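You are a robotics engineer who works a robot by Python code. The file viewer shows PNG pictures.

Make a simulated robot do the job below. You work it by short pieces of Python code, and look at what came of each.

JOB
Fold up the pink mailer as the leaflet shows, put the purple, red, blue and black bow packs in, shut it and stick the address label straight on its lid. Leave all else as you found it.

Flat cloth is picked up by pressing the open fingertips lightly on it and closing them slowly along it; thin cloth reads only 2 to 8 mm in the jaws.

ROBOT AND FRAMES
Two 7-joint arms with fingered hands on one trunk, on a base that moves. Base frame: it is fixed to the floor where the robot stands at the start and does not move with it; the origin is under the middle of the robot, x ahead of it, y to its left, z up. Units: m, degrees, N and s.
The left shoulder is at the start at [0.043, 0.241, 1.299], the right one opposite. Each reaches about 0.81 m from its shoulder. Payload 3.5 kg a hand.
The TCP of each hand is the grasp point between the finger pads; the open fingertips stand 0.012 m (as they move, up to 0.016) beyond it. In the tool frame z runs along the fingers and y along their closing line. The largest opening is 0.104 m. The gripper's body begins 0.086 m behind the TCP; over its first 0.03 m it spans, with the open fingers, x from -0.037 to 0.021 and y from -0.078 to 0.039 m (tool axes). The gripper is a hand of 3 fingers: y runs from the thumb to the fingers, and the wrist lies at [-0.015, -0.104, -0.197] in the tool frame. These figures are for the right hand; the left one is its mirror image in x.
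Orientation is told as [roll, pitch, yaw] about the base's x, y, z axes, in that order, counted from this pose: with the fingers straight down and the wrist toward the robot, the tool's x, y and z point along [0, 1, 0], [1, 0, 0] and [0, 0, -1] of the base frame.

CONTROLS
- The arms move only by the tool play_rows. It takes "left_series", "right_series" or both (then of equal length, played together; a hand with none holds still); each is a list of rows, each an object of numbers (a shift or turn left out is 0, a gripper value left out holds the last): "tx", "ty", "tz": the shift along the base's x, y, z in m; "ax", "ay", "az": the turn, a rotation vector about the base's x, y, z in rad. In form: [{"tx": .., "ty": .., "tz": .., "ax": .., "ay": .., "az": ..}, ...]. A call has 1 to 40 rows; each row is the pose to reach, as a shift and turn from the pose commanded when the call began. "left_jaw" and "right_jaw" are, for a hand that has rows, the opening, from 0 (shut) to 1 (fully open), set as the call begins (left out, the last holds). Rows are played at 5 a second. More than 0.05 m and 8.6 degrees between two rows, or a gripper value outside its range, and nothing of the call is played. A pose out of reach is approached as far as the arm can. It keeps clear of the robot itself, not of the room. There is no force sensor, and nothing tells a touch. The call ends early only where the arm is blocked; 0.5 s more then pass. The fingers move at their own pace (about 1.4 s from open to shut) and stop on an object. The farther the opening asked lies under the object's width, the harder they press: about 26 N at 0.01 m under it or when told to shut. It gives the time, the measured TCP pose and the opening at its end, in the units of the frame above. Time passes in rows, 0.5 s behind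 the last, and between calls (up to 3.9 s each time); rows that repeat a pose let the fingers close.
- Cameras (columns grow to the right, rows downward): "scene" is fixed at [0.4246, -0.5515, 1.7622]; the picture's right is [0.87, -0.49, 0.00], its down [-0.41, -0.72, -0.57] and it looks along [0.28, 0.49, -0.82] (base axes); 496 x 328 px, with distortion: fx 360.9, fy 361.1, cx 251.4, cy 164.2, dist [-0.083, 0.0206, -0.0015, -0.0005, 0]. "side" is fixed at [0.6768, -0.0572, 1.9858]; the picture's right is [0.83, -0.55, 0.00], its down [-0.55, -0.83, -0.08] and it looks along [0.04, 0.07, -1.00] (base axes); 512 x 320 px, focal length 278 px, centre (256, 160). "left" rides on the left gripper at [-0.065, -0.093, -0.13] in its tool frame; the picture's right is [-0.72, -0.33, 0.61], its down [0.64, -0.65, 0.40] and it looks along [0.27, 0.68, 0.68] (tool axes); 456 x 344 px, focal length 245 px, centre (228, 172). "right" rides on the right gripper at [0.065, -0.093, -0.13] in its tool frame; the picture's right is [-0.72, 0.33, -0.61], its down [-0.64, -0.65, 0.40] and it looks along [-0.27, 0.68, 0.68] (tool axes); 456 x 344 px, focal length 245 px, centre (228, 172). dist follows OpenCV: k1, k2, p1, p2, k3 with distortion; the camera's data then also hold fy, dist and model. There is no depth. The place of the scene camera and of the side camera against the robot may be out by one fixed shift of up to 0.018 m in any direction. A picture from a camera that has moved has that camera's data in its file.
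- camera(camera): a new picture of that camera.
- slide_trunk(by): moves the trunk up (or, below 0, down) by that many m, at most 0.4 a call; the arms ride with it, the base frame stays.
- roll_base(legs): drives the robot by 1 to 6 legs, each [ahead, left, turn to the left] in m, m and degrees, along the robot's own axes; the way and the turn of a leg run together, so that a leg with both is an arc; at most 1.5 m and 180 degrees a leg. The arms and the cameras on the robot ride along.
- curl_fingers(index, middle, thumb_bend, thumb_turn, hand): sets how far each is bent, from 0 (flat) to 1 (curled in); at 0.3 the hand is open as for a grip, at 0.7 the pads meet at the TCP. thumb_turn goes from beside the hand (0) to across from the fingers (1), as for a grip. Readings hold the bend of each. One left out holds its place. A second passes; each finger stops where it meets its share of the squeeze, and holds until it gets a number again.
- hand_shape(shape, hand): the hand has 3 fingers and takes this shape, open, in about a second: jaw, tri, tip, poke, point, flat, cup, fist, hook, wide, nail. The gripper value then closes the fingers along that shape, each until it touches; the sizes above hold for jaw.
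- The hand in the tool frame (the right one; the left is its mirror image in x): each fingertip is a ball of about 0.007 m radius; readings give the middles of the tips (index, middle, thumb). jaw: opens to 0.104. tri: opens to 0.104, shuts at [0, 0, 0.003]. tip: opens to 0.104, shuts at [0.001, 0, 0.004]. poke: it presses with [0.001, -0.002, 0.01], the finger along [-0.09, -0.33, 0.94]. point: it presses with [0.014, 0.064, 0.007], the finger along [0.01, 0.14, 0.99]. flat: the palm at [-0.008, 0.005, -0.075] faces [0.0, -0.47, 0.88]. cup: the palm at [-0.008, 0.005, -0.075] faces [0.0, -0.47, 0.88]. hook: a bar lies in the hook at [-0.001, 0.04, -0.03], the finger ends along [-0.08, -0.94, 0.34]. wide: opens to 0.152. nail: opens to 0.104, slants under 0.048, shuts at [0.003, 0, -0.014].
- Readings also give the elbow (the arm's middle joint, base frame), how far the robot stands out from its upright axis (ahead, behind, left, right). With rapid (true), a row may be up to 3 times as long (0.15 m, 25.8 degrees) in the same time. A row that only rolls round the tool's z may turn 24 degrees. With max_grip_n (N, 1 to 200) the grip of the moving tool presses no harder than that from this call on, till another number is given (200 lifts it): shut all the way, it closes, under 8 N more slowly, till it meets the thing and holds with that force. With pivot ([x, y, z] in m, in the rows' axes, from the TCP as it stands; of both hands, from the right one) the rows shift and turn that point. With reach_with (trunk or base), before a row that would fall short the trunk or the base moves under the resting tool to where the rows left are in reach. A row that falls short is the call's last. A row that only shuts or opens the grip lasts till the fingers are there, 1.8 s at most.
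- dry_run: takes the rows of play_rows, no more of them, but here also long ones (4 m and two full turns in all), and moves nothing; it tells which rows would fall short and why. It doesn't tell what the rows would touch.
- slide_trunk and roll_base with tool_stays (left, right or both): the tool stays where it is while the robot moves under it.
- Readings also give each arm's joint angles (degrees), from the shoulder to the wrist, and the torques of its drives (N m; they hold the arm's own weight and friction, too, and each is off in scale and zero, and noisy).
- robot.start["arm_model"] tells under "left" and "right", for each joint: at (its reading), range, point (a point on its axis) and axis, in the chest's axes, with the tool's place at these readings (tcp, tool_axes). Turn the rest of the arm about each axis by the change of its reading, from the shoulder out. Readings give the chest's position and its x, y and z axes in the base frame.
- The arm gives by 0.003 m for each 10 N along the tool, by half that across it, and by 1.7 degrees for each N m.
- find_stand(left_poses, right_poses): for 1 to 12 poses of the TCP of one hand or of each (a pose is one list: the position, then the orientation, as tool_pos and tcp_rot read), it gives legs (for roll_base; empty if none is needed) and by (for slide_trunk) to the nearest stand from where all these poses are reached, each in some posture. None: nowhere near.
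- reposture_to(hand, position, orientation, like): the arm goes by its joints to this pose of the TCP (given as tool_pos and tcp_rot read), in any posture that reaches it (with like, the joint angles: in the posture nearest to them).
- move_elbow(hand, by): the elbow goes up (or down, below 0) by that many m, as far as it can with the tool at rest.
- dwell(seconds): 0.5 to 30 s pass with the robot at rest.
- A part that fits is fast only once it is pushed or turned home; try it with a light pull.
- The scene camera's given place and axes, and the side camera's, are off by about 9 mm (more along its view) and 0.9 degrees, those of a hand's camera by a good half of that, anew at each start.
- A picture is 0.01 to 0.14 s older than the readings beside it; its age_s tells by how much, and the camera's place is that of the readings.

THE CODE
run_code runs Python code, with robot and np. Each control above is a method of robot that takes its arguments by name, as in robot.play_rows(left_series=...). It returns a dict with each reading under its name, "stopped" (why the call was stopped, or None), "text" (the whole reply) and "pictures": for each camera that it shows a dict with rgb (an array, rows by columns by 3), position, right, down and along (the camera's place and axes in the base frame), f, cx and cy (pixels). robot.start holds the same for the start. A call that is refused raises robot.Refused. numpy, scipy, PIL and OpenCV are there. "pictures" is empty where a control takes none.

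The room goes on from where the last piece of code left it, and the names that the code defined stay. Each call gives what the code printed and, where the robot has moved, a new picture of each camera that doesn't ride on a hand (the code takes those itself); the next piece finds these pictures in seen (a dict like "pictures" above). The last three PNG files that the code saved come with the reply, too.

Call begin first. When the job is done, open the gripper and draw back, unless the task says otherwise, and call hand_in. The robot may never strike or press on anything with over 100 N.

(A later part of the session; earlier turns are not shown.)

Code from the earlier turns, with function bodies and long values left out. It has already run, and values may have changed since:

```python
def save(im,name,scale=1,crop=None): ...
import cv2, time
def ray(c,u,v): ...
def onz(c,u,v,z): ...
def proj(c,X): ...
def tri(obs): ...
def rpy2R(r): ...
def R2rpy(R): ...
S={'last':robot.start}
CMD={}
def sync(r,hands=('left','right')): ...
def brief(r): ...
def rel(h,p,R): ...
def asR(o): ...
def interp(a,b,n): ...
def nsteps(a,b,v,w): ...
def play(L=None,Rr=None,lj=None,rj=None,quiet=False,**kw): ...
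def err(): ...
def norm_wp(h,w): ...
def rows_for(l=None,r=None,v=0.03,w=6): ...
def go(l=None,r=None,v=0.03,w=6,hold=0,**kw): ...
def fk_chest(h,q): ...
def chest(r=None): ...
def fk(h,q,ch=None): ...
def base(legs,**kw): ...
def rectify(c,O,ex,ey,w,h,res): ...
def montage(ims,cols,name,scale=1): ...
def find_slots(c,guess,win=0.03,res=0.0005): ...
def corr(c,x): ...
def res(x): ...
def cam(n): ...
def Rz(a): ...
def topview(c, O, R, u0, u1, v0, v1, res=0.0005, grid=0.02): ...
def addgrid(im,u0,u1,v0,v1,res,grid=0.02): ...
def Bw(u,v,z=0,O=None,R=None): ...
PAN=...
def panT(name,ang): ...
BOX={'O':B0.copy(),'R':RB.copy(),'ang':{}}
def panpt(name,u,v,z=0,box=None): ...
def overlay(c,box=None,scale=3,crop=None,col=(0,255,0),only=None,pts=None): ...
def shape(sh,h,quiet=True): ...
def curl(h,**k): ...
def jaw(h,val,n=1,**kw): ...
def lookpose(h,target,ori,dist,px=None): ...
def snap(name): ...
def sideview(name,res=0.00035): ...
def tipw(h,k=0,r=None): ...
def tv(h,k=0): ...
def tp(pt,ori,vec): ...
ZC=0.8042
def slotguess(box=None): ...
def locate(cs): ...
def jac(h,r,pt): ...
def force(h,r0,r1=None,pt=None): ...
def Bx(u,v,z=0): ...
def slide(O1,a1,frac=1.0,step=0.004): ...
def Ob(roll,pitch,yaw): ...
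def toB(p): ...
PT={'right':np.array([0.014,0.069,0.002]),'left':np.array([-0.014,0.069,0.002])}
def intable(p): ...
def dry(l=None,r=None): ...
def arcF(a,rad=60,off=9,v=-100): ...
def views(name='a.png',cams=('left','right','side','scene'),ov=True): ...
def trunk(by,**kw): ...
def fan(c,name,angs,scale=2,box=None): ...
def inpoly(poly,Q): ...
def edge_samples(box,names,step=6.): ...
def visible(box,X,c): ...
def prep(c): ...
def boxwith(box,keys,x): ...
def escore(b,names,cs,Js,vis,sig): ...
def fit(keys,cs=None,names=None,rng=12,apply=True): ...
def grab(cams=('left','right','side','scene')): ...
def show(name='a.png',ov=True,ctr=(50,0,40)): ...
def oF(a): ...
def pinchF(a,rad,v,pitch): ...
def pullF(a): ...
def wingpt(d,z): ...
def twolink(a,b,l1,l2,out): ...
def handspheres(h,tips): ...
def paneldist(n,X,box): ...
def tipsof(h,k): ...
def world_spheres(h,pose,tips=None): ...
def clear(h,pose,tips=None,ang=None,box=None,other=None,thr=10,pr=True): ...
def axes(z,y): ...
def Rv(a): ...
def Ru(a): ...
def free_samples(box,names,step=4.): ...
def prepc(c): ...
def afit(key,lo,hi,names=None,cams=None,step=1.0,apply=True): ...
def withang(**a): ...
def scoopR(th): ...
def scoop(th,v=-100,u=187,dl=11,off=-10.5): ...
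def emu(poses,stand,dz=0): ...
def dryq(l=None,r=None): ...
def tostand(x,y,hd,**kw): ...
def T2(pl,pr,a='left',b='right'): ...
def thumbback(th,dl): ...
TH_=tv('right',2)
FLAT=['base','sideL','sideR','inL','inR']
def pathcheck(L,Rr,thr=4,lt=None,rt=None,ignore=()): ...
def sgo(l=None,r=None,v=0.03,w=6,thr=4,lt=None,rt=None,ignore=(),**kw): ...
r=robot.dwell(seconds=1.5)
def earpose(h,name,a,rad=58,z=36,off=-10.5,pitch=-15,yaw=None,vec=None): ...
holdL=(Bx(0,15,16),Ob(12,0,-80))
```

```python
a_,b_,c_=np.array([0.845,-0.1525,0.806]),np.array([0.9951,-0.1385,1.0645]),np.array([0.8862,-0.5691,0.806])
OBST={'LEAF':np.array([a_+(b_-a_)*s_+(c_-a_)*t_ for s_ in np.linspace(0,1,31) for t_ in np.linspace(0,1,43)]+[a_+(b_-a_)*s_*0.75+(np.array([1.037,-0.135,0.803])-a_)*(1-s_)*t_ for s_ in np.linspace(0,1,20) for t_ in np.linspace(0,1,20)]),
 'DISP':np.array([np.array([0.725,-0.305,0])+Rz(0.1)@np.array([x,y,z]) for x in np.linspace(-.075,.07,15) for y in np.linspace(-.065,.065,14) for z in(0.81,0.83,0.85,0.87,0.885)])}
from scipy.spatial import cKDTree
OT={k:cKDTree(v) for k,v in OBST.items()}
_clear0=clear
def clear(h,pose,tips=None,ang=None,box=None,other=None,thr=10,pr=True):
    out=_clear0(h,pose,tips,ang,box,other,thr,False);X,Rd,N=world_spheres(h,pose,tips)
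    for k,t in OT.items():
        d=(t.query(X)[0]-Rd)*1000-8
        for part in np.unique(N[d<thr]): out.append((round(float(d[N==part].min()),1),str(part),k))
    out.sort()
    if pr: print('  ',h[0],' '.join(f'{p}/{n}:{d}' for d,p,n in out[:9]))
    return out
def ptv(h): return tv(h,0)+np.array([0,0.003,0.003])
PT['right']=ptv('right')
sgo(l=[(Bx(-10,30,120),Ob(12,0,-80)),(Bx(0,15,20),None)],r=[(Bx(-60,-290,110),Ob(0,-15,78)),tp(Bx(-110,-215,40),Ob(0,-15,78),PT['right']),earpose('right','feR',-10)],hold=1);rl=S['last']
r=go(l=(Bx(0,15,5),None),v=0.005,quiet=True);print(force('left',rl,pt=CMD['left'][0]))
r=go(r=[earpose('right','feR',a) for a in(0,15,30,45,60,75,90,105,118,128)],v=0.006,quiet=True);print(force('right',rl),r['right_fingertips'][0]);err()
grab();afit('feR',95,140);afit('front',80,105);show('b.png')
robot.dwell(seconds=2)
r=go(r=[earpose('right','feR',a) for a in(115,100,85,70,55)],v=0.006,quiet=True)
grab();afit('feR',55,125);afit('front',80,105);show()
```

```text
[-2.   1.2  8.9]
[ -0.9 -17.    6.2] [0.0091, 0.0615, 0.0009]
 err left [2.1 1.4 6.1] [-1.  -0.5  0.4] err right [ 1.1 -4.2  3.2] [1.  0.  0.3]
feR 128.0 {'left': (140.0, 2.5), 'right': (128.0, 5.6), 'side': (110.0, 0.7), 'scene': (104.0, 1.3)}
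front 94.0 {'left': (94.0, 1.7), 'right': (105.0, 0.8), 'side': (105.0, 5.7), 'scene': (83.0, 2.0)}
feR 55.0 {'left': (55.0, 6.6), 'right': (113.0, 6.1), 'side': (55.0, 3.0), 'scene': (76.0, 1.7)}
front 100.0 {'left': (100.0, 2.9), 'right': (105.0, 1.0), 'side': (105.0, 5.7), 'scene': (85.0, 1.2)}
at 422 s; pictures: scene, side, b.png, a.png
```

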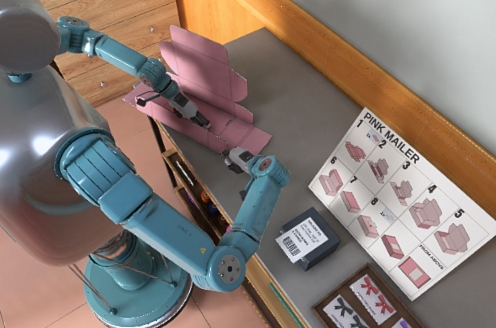

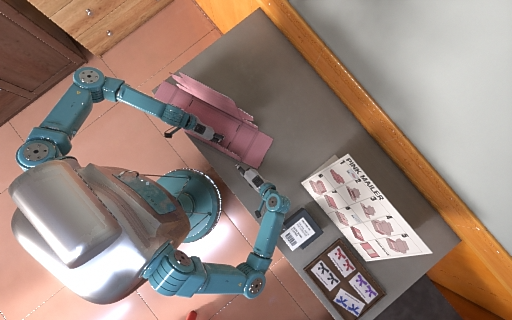

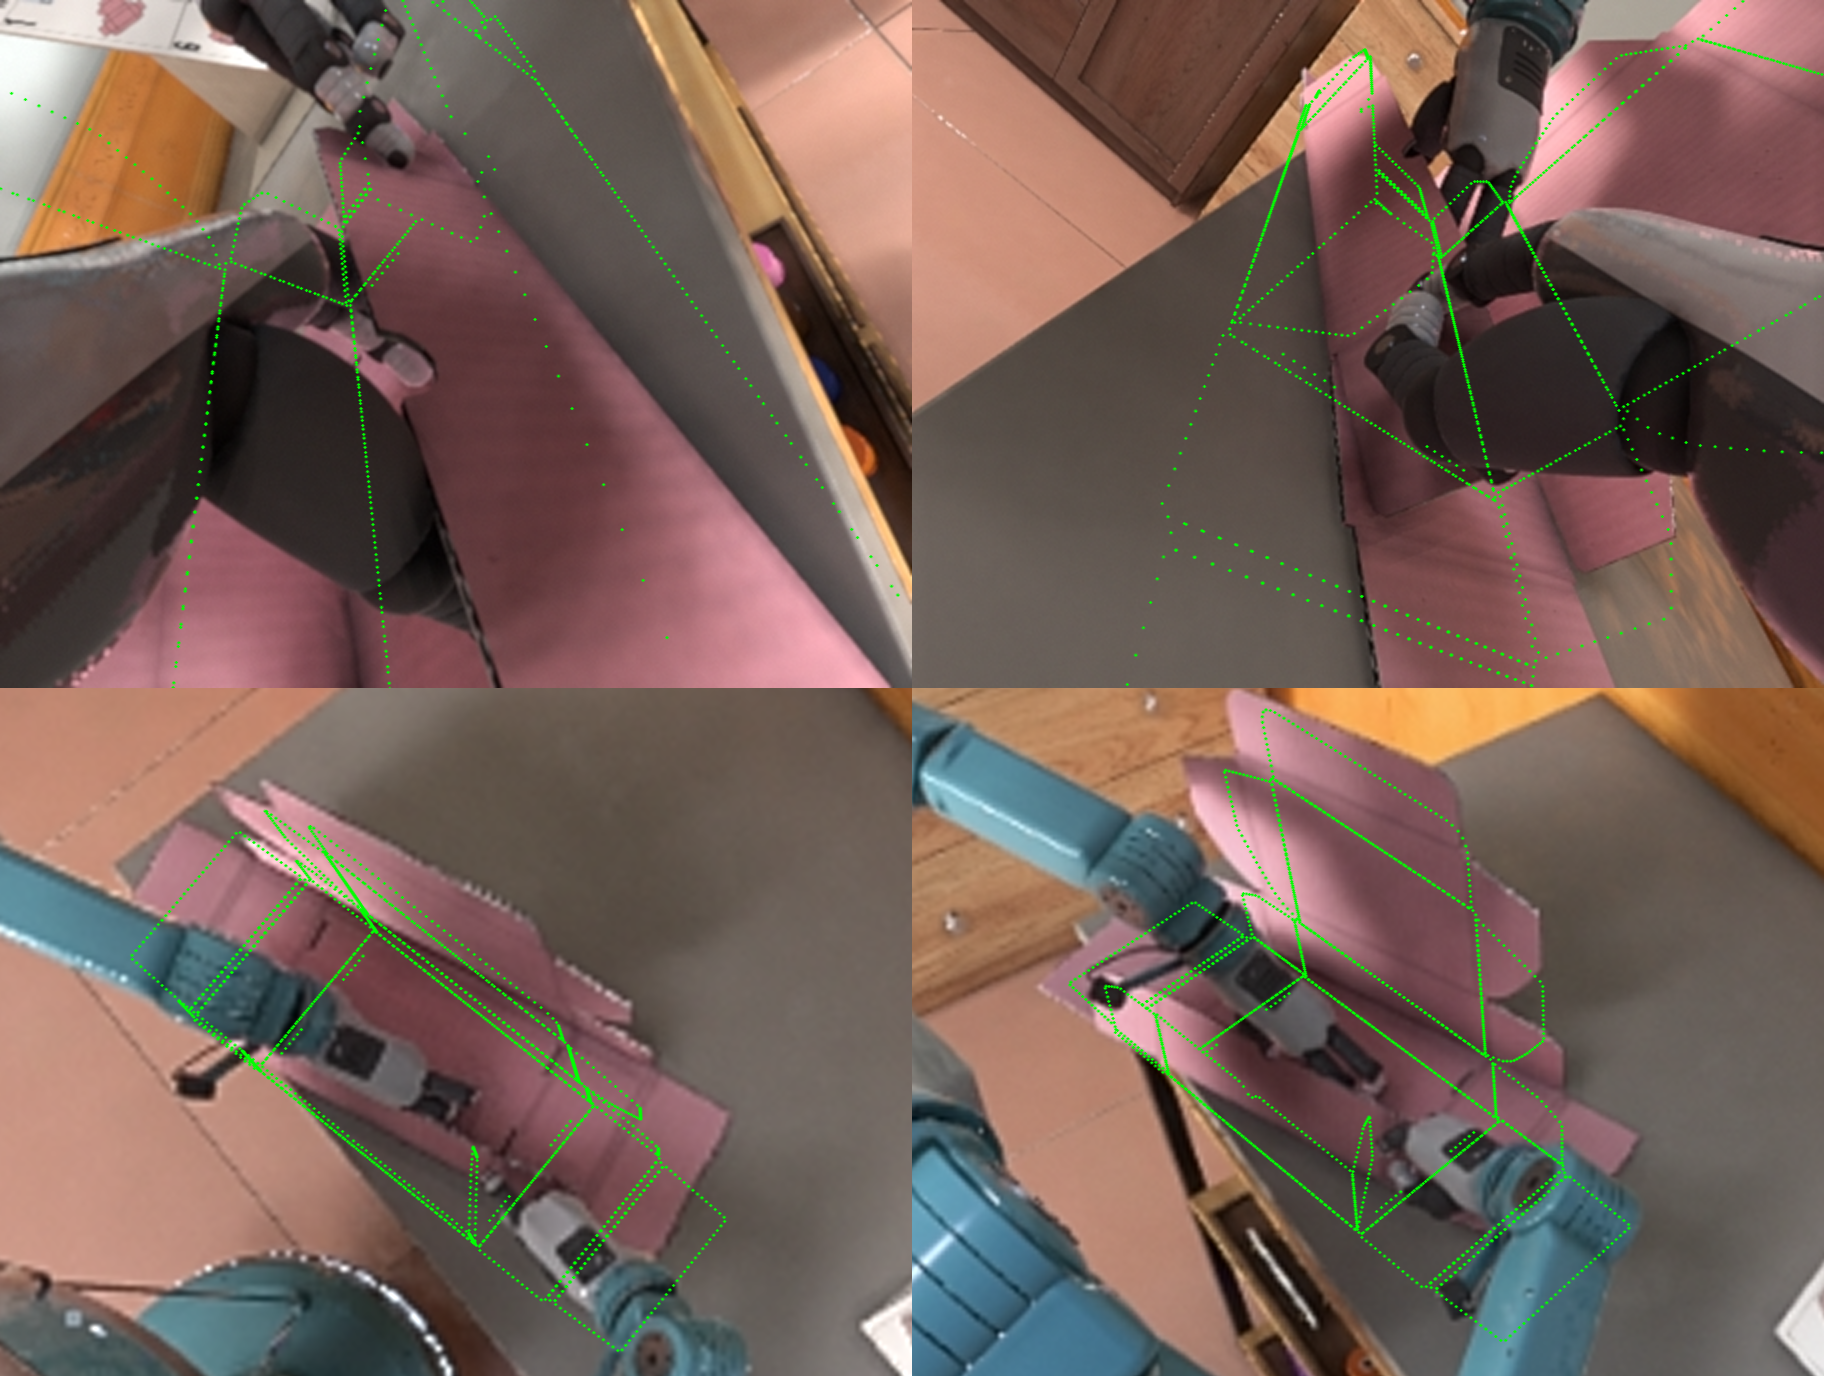

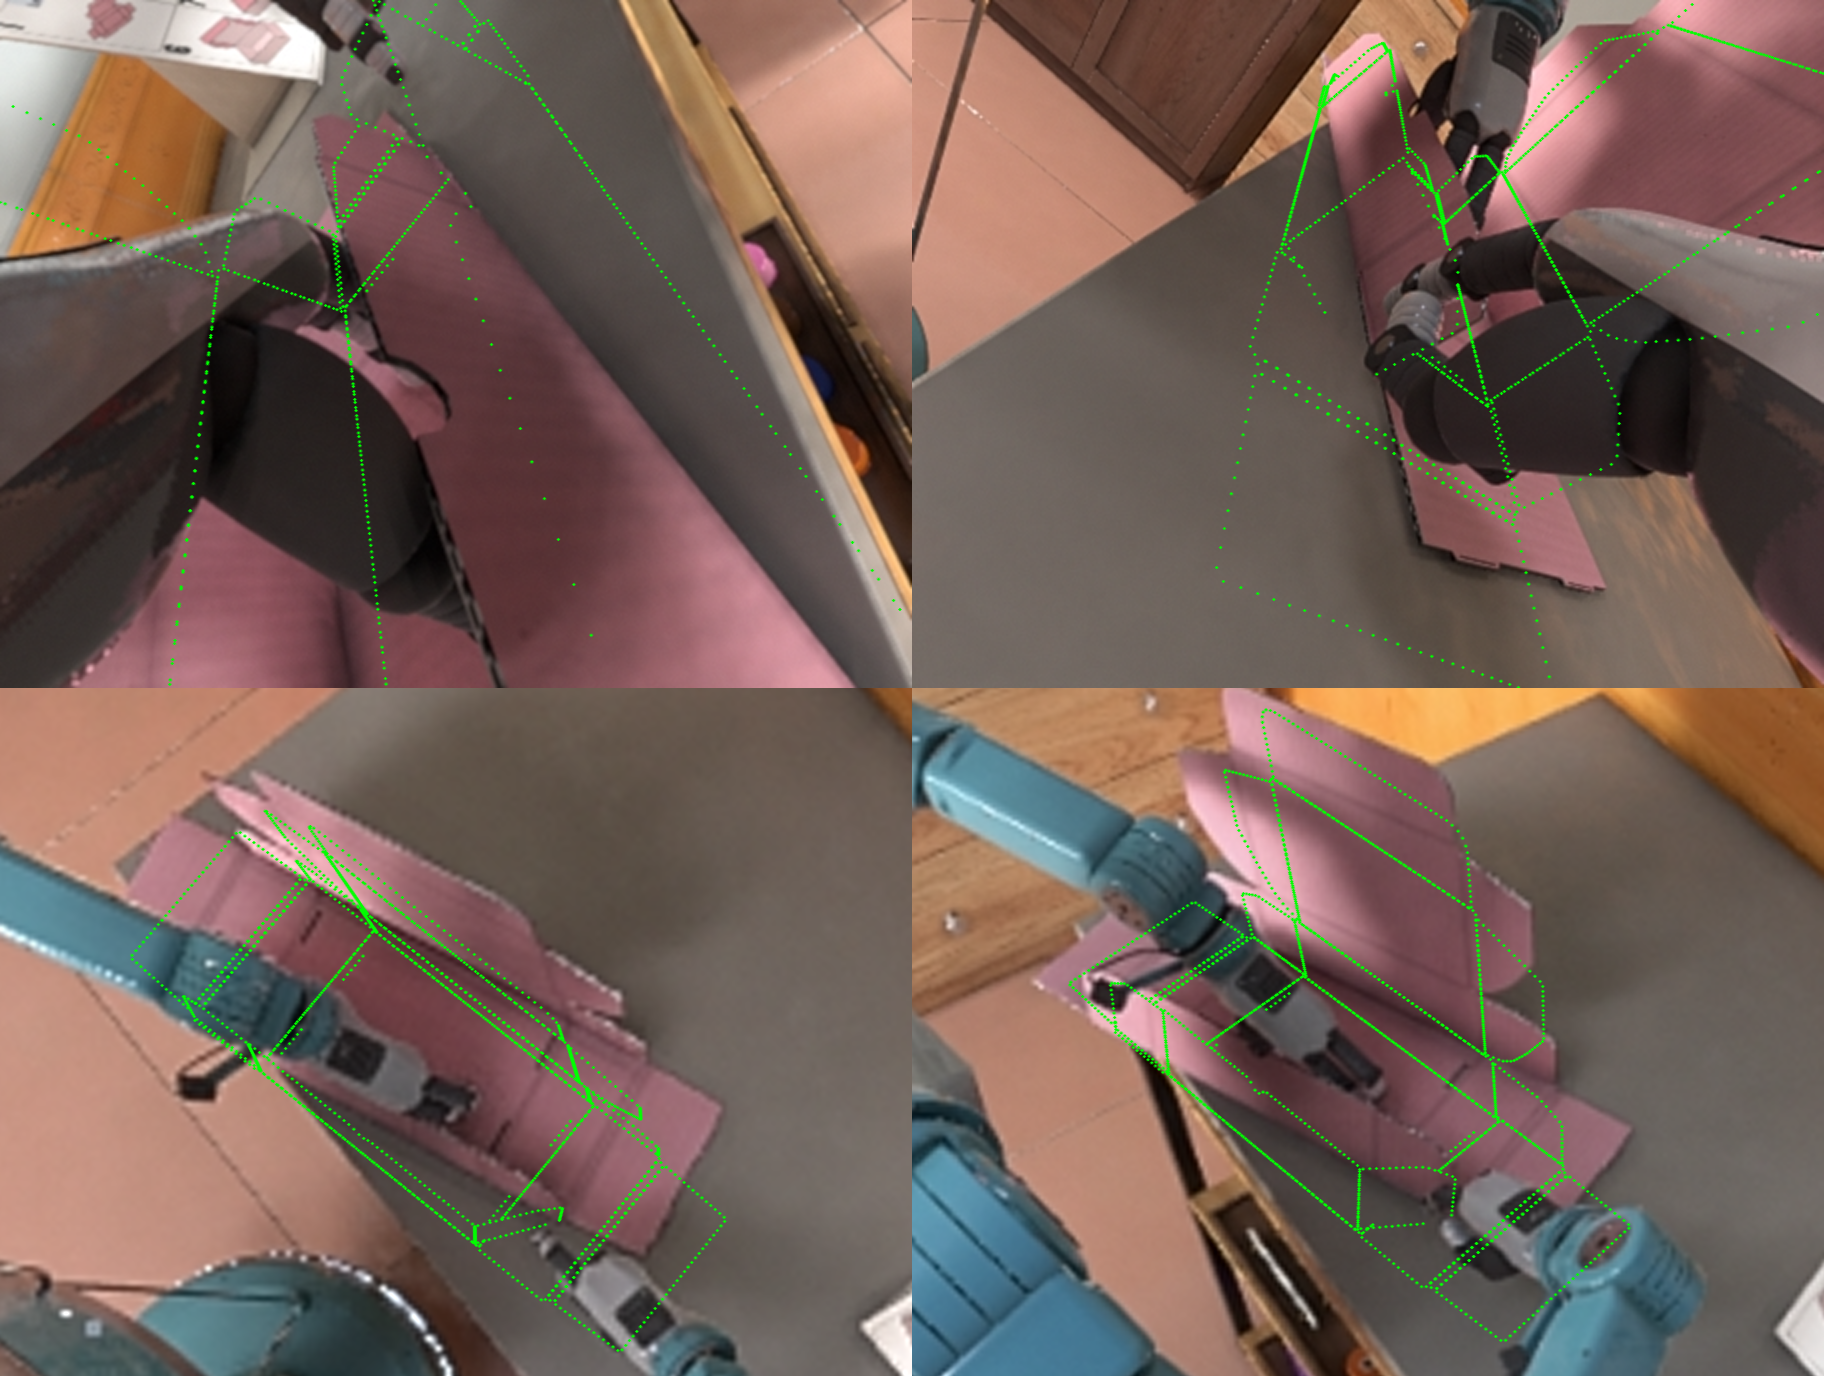

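```python
c=S['c']['side'];uv=proj(c,Bx(50,0,40))[0];x0,y0=uv[0]-456/5,uv[1]-344/5
pts=[onz(c,x0+px/5,y0+(py-688)/5,ZC) for px,py in((722,1108),(643,1255),(170,817),(115,905))]
print(pts);d=pts[2]-pts[0];yaw=np.arctan2(-d[0],d[1]);BOX['R']=Rz(yaw);BOX['O']=(pts[0]+pts[2])/2-BOX['R']@np.array([0.073,0,0])
BOX['ang']={'front':108,'back':90}
fit(['yaw','u','v'],names=FLAT+['back','lid','tuck','wingL','wingR','beR','beL'],rng=8);afit('front',90,130,names=['front','feL','feR']);afit('back',75,105,names=['beL','beR','lid','tuck','wingL','wingR']);show(ctr=(30,0,60))
clear('left',CMD['left'],thr=15);clear('right',CMD['right'],thr=25)
print([round(intable(Bx(-79,v))) for v in(-124,124)],round(intable(Bx(0,0))))
```

```text
[array([0.8502, 0.0674, 0.8042]), array([ 0.7227, -0.0012,  0.8042]), array([0.5882, 0.5527, 0.8042]), array([0.5059, 0.5115, 0.8042])]
fit [0.655  0.2754 0.8042] 28.77 {'front': 108.0, 'back': 90.0}
front 101.0 {'left': (101.0, 52.2), 'right': (104.0, 10.8), 'side': (90.0, 14.8), 'scene': (106.0, 1.6)}
back 91.0 {'left': (105.0, 2.4), 'right': (90.0, 18.5), 'side': (91.0, 33.3), 'scene': (92.0, 40.5)}
   l idxT/base:-7.1 thbT/base:-6.2 idxT/TABLE:-4.1 thbT/TABLE:-3.2 midT/base:-3.0 midT/TABLE:0.0 palm/front:0.6 thb0/front:1.5 idx2/base:2.4
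   r idxT/feR:16.6 idx2/feR:20.2
[77, -20] 102
at 422 s; pictures: a.png
```

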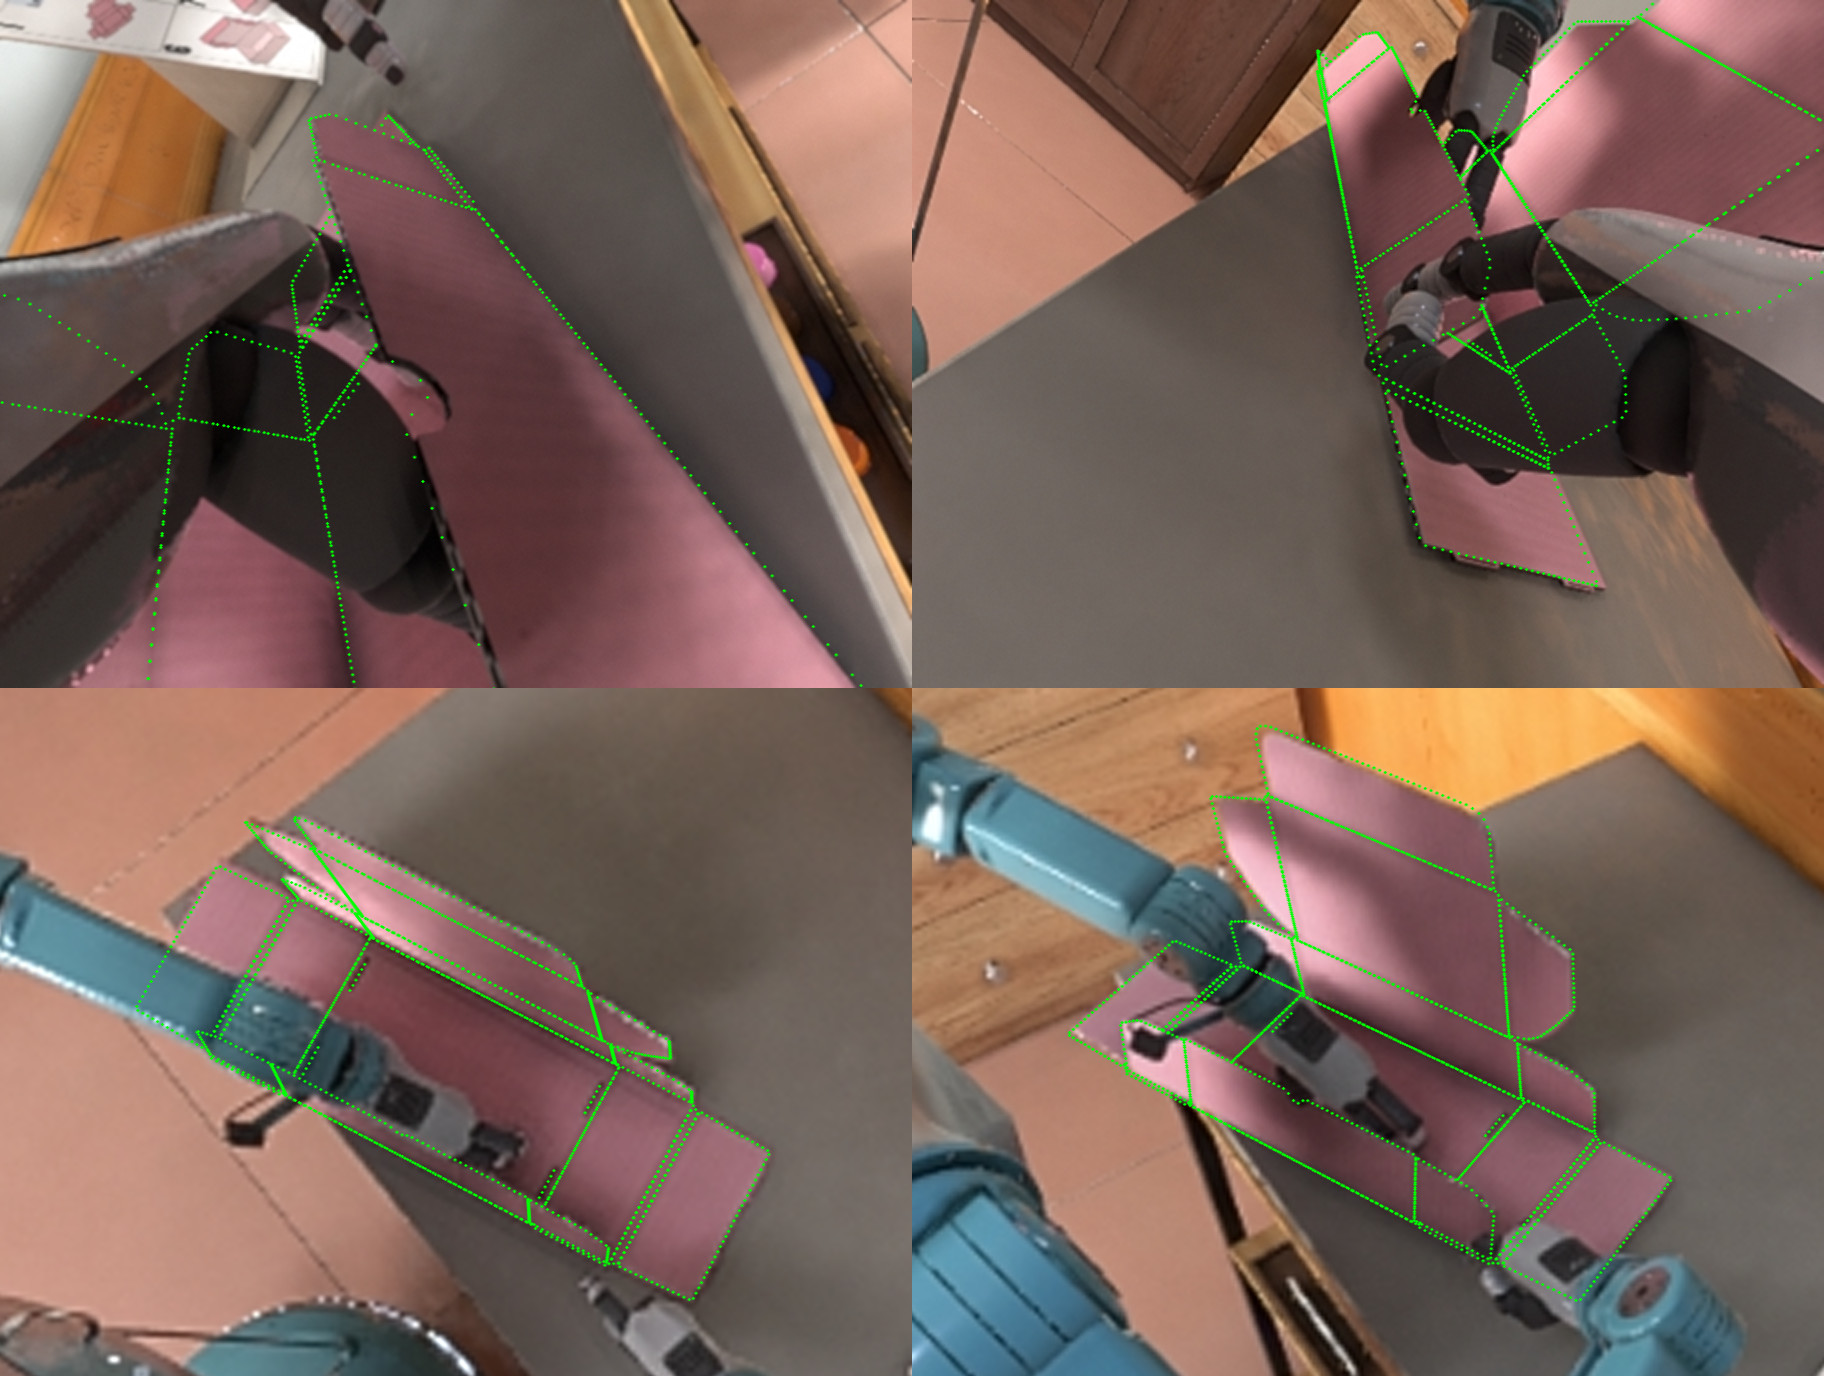

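```python
names=[k for k,v in globals().items() if callable(v) and getattr(v,'__module__',None) in (None,'__main__', __name__) and not k.startswith('_')]
print(names)
print(BOX)
print(PAN.keys())
print(S['last']['text'])
grab(); show('a.png',True)
```

```text
['save', 'ray', 'onz', 'proj', 'tri', 'rpy2R', 'R2rpy', 'sync', 'brief', 'rel', 'asR', 'interp', 'nsteps', 'play', 'err', 'norm_wp', 'rows_for', 'go', 'dry', 'cam', 'fk_chest', 'chest', 'fk', 'base', 'rectify', 'montage', 'find_slots', 'corr', 'res', 'Rz', 'topview', 'addgrid', 'Bw', 'panT', 'panpt', 'overlay', 'shape', 'curl', 'jaw', 'lookpose', 'snap', 'sideview', 'tipw', 'tv', 'tp', 'slotguess', 'locate', 'jac', 'force', 'Bx', 'slide', 'Ob', 'toB', 'intable', 'arcF', 'views', 'trunk', 'fan', 'inpoly', 'edge_samples', 'visible', 'prep', 'boxwith', 'escore', 'fit', 'grab', 'show', 'oF', 'pinchF', 'pullF', 'wingpt', 'twolink', 'handspheres', 'paneldist', 'tipsof', 'world_spheres', 'clear', 'axes', 'Rv', 'Ru', 'free_samples', 'prepc', 'afit', 'withang', 'scoopR', 'scoop', 'emu', 'dryq', 'tostand', 'T2', 'thumbback', 'pathcheck', 'sgo', 'earpose', 'ptv']
{'O': array([0.655 , 0.2754, 0.8042]), 'R': array([[ 0.8766, -0.4813,  0.    ],
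       [ 0.4813,  0.8766,  0.    ],
       [ 0.    ,  0.    ,  1.    ]]), 'ang': {'front': 101.0, 'back': 91.0}}
dict_keys(['base', 'front', 'back', 'lid', 'tuck', 'feL', 'beL', 'sideL', 'stripL', 'inL', 'wingL', 'feR', 'beR', 'sideR', 'stripR', 'inR', 'wingR'])
time: 421.9
left_tool_pos: [0.642, 0.2387, 0.8144]
left_tcp_rot: [12.2, -0.6, -62.1]
left_finger_gap: 0.0812
left_shape: jaw
left_bend: [0.38, 0.38, 0.39, 0.99]
left_fingertips: [[-0.005, 0.049, 0.0039], [0.0109, 0.0483, 0.0031], [0.0004, -0.0476, 0.0028]]
left_joint angles: [66.9, 31.8, -91.4, 103.3, 50.9, -41.3, -3.8]
left_joint torques: [7.31, 0.93, 3.46, 0.89, -0.14, -0.43, -0.03]
left_elbow: [0.402, 0.536, 1.0705]
right_tool_pos: [0.6813, -0.0031, 0.8235]
right_tcp_rot: [-0.2, -15.1, 95.8]
right_finger_gap: 0.0003
right_shape: point
right_bend: [0.28, 1.0, 0.99, 0.87]
right_fingertips: [[0.0144, 0.064, -0.0003], [-0.0104, -0.0069, -0.0561], [0.0182, 0.031, -0.0272]]
right_joint angles: [15.9, 47.1, -20.6, 99.8, 94.2, -65.1, -68.4]
right_joint torques: [7.56, 9.29, 4.84, 4.31, 0.67, 0.38, 0.0]
right_elbow: [0.4786, -0.3096, 1.0068]
right joints allow a turn about the tool's z of: [160.0, -150.0]
trunk travel left (down, up): [-0.306, 0.448]
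robot x, y, heading: [0.2286, 0.0871, 17.2]
stands out: [0.47, 0.24, 0.434, 0.53]
chest position: [0.2691, 0.1011, 1.2119]
chest axes: [[0.9481, 0.2935, -0.1219], [-0.2957, 0.9553, 0.0], [0.1164, 0.036, 0.9925]]
at 422 s; pictures: a.png
```

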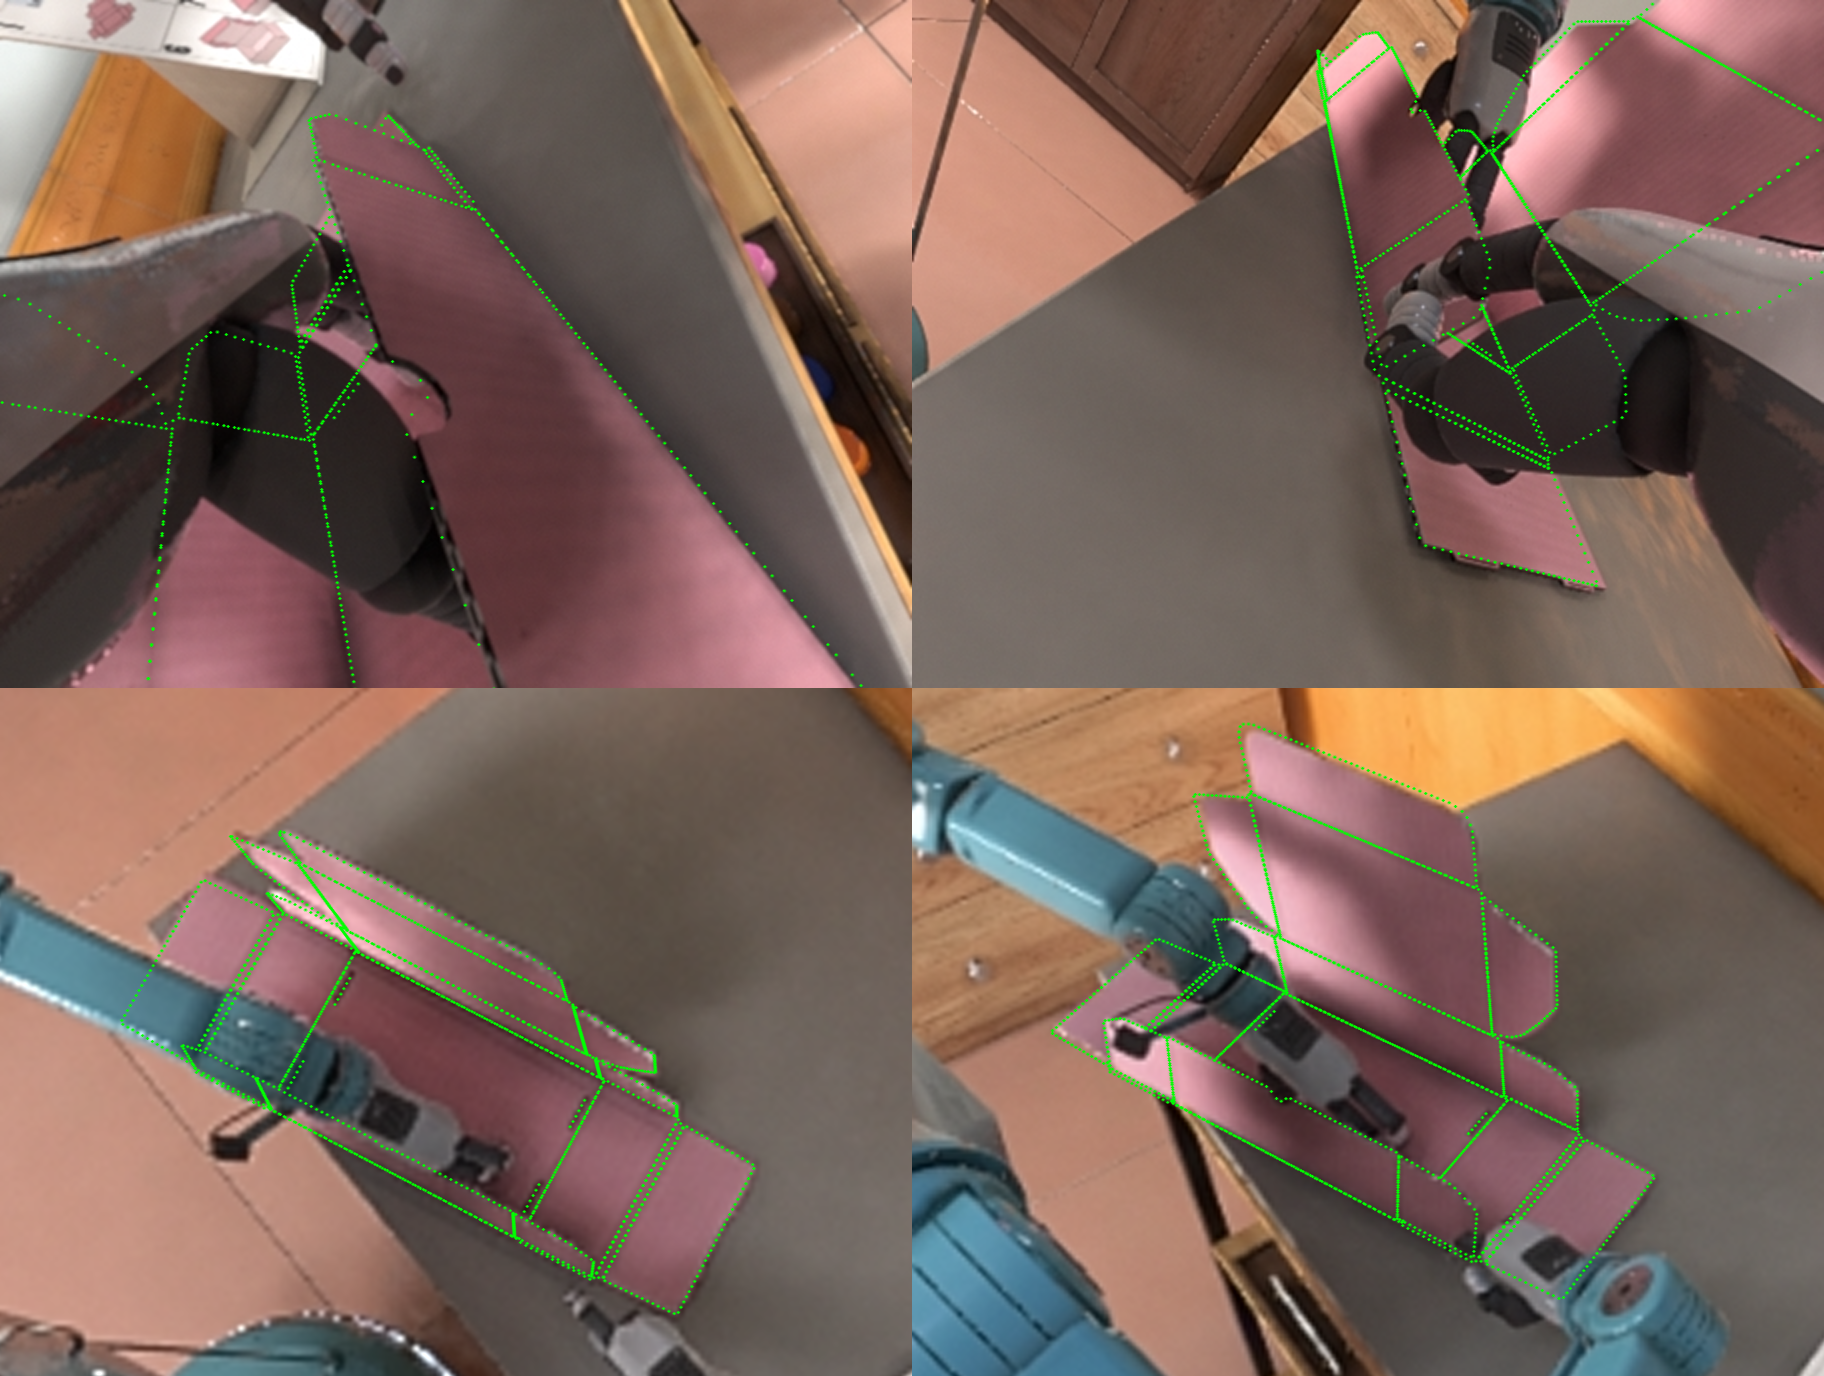

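```python
cl,cr=S['c']['left'],S['c']['right']
montage([cv2.resize(cl['rgb'][30:170,120:280],None,fx=6,fy=6,interpolation=cv2.INTER_CUBIC),cv2.resize(cr['rgb'][100:310,180:370],None,fx=4,fy=4,interpolation=cv2.INTER_CUBIC)],2,'a.png')
```

```text
at 422 s; pictures: a.png
```

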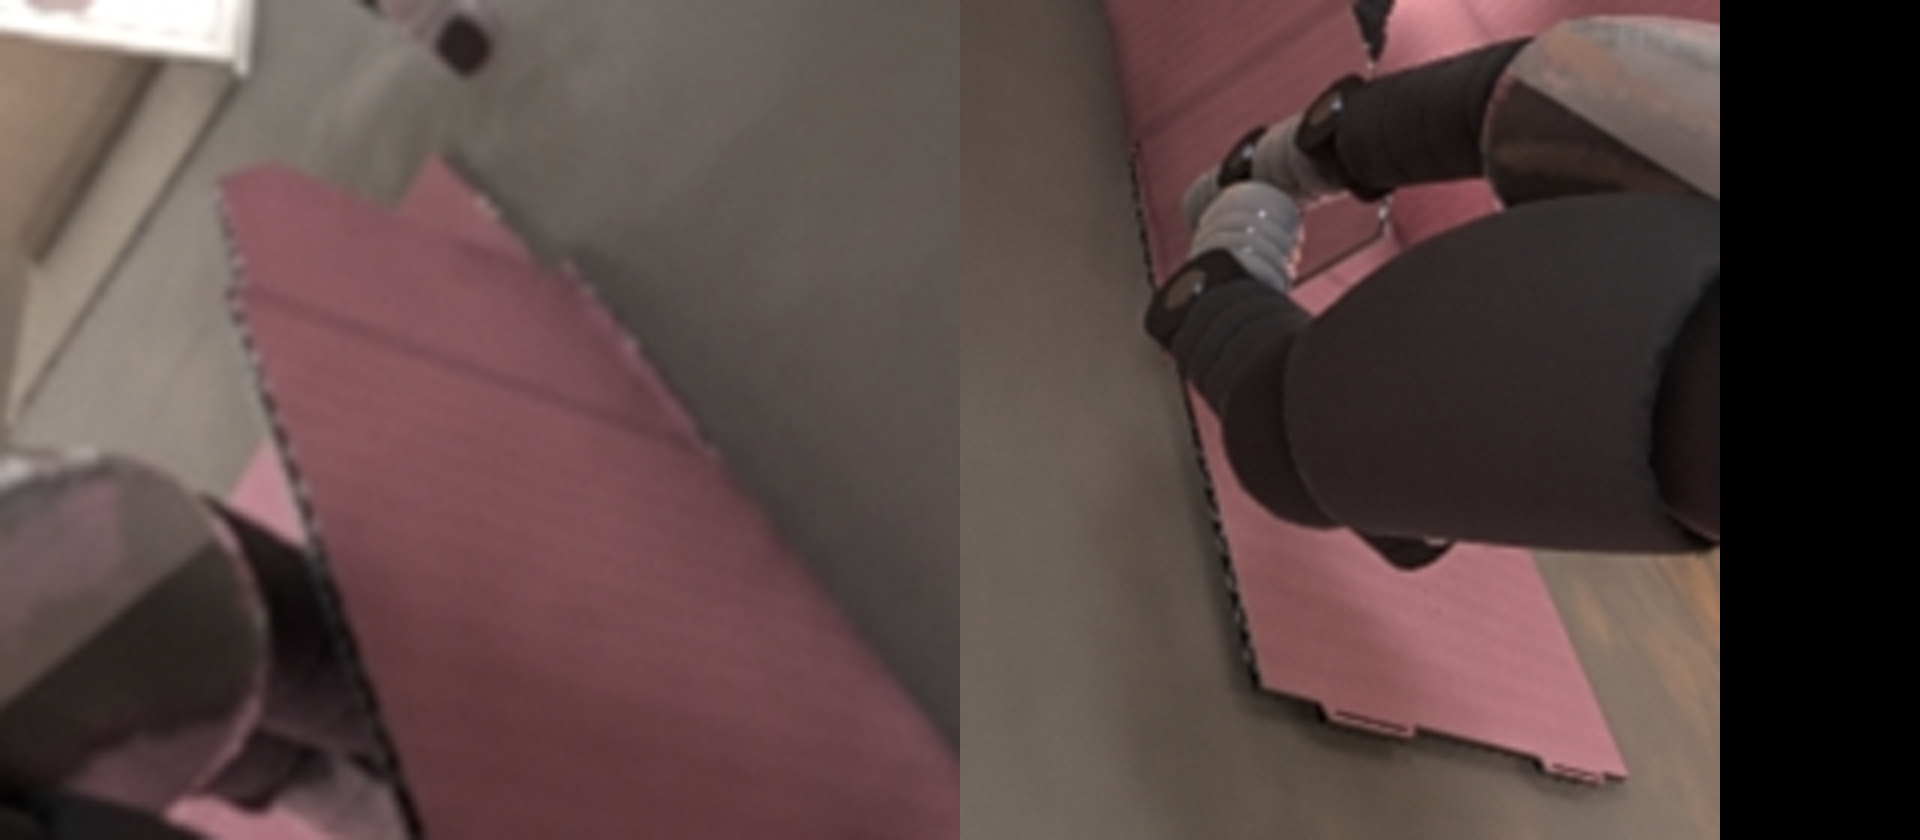

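```python
print(toB(CMD['left'][0]), toB(S['last']['left_tool_pos']), toB(CMD['right'][0]))
print(R2rpy(BOX['R'].T@CMD['left'][1]))
clear('left',CMD['left'],thr=25); clear('right',CMD['right'],thr=25)
p=toB(CMD['left'][0])
wl=[(Bx(p[0]+3,p[1],20),None),(Bx(-5,p[1],24),Ob(8,0,-90))]
for w_ in norm_wp('left',wl): clear('left',w_,thr=25)
r_before=S['last']
go(l=wl,v=0.008,w=3)
grab();fit(['u','yaw','v'],names=FLAT);afit('front',85,115,names=['front','feL','feR']);afit('back',80,105,names=['lid','tuck','wingL','wingR'])
show()
```

```text
[-29.1355 -24.9031   5.    ] [-29.0029 -25.8915  10.2   ] [-109.9205 -256.0845   17.9198]
[ 12.       0.     -90.9699]
   l idxT/base:-7.1 thbT/base:-6.2 idxT/TABLE:-4.1 thbT/TABLE:-3.2 midT/base:-3.0 midT/TABLE:0.0 palm/front:0.6 thb0/front:1.5 idx2/base:2.4
   r idxT/feR:16.6 idx2/feR:20.2
   l idxT/base:7.9 thb0/front:8.8 thbT/base:8.8 idx1/front:9.5 idxT/TABLE:10.9 thbT/TABLE:11.8 midT/base:12.0 thb1/front:14.1 palm/front:14.5
   l idxT/base:12.2 thbT/base:12.8 idxT/TABLE:15.2 midT/base:15.2 thbT/TABLE:15.8 midT/TABLE:18.2 idx2/base:21.9 idx2/TABLE:24.9
t=423.3 stopped=None
 left: [0.6627 0.2513 0.8296] [8.1, -0.3, -61.0] gap 0.0826 q [70.8, 31.1, -90.5, 97.9, 64.1, -41.4, -11.1]
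 right: [ 0.6817 -0.003   0.8233] [-0.2, -15.1, 95.8] gap 0.0003 q [16.0, 47.1, -20.6, 99.7, 94.2, -65.1, -68.4]
 err left [0.1 0.2 1.4] [-0.2 -0.2  0.2] err right [-0.2 -1.   1.2] [ 0.1 -0.2 -0.1]
fit [0.6572 0.276  0.8042] 28.37 {'front': 101.0, 'back': 91.0}
front 102.0 {'left': (102.0, 69.3), 'right': (101.0, 6.5), 'side': (87.0, 13.6), 'scene': (100.0, 2.2)}
back 92.0 {'left': (92.0, 9.5), 'right': (91.0, 4.0), 'side': (92.0, 24.7), 'scene': (93.0, 32.1)}
at 423 s; pictures: scene, side, a.png
```

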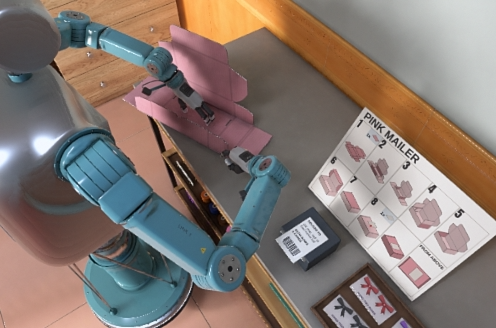

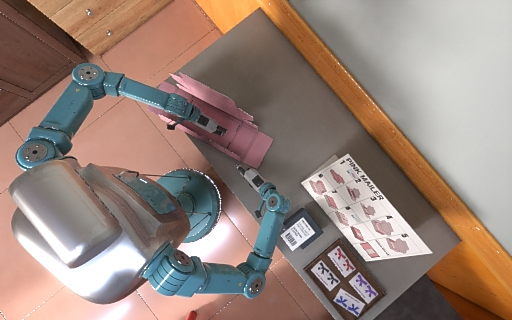

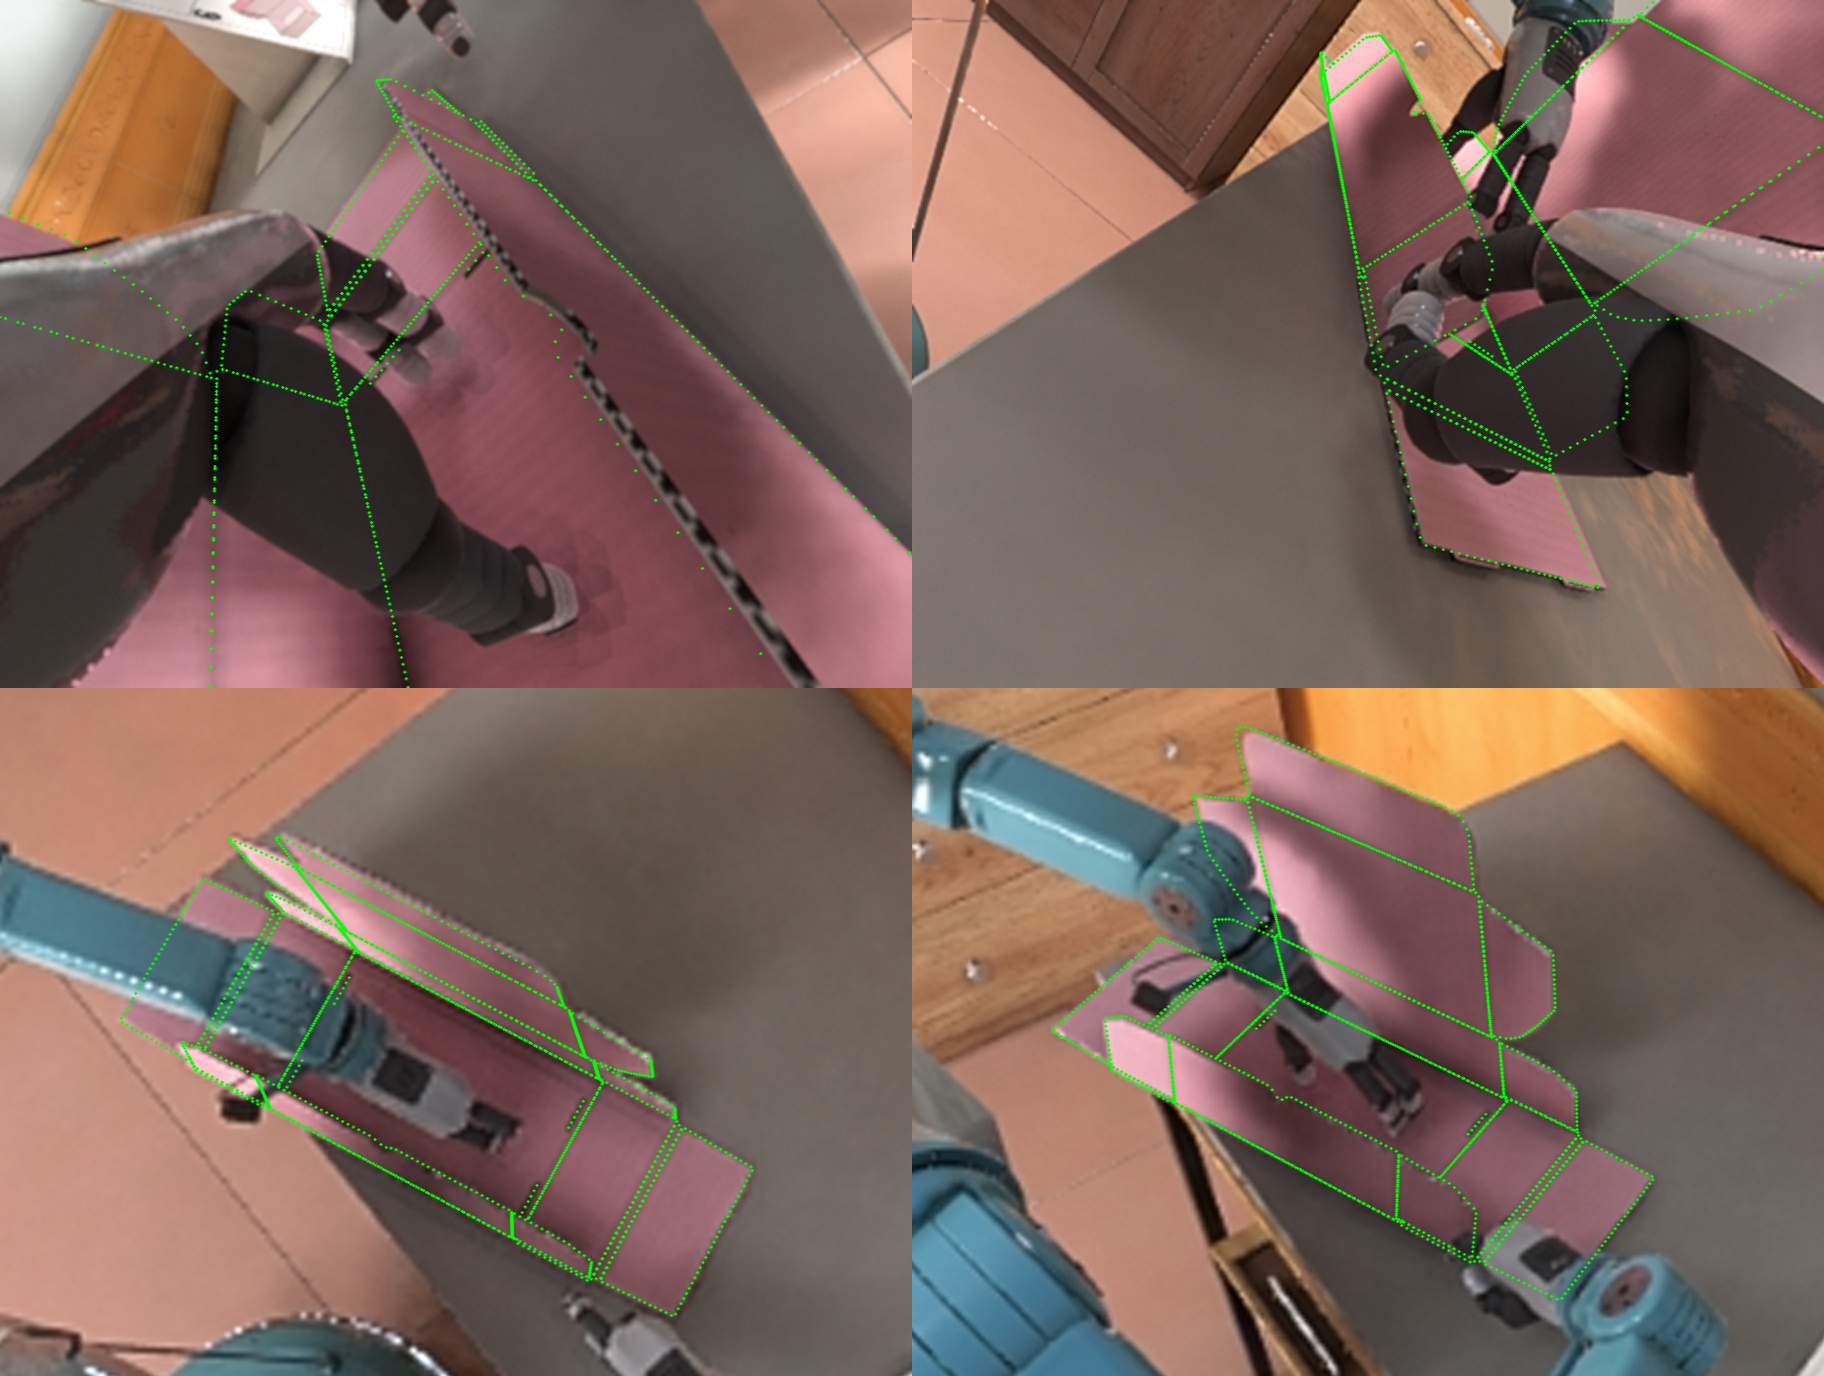

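```python
def byaw(): return np.degrees(np.arctan2(BOX['R'][1,0],BOX['R'][0,0]))
BOX['ang']['front']=100
a0=(Bx(57,0,20),Ob(24,0,-96))
clear('left',a0,thr=25)
B1=dict(BOX);B1['O']=Bx(50,-6,0);B1['R']=BOX['R']@Rz(np.radians(-14))
a1=(B1['O']+B1['R']@np.array([66,0,20])/1000,B1['R']@rpy2R([24,0,-96]))
clear('left',a1,box=B1,thr=25)
print(B1['O'],intable(B1['O']))
print(dryq(l=[a0,a1]))
clear('right',CMD['right'],box=B1,thr=30)
```

```text
l thbT/back:6.7 idxT/base:7.3 midT/back:7.9 thbT/base:8.5 idxT/TABLE:10.3 thbT/TABLE:11.5 mid2/back:12.6 thb1/back:13.8 midT/base:14.4
   l thbT/back:-2.3 midT/back:-1.1 mid2/back:3.6 thb1/back:4.8 idxT/base:7.3 cuff/lid:8.3 thbT/base:8.5 idxT/TABLE:10.3 thbT/TABLE:11.5
[0.704  0.2945 0.8042] 152.41261007682417
OK
   r idxT/feR:26.6
at 423 s; pictures: scene, side
```

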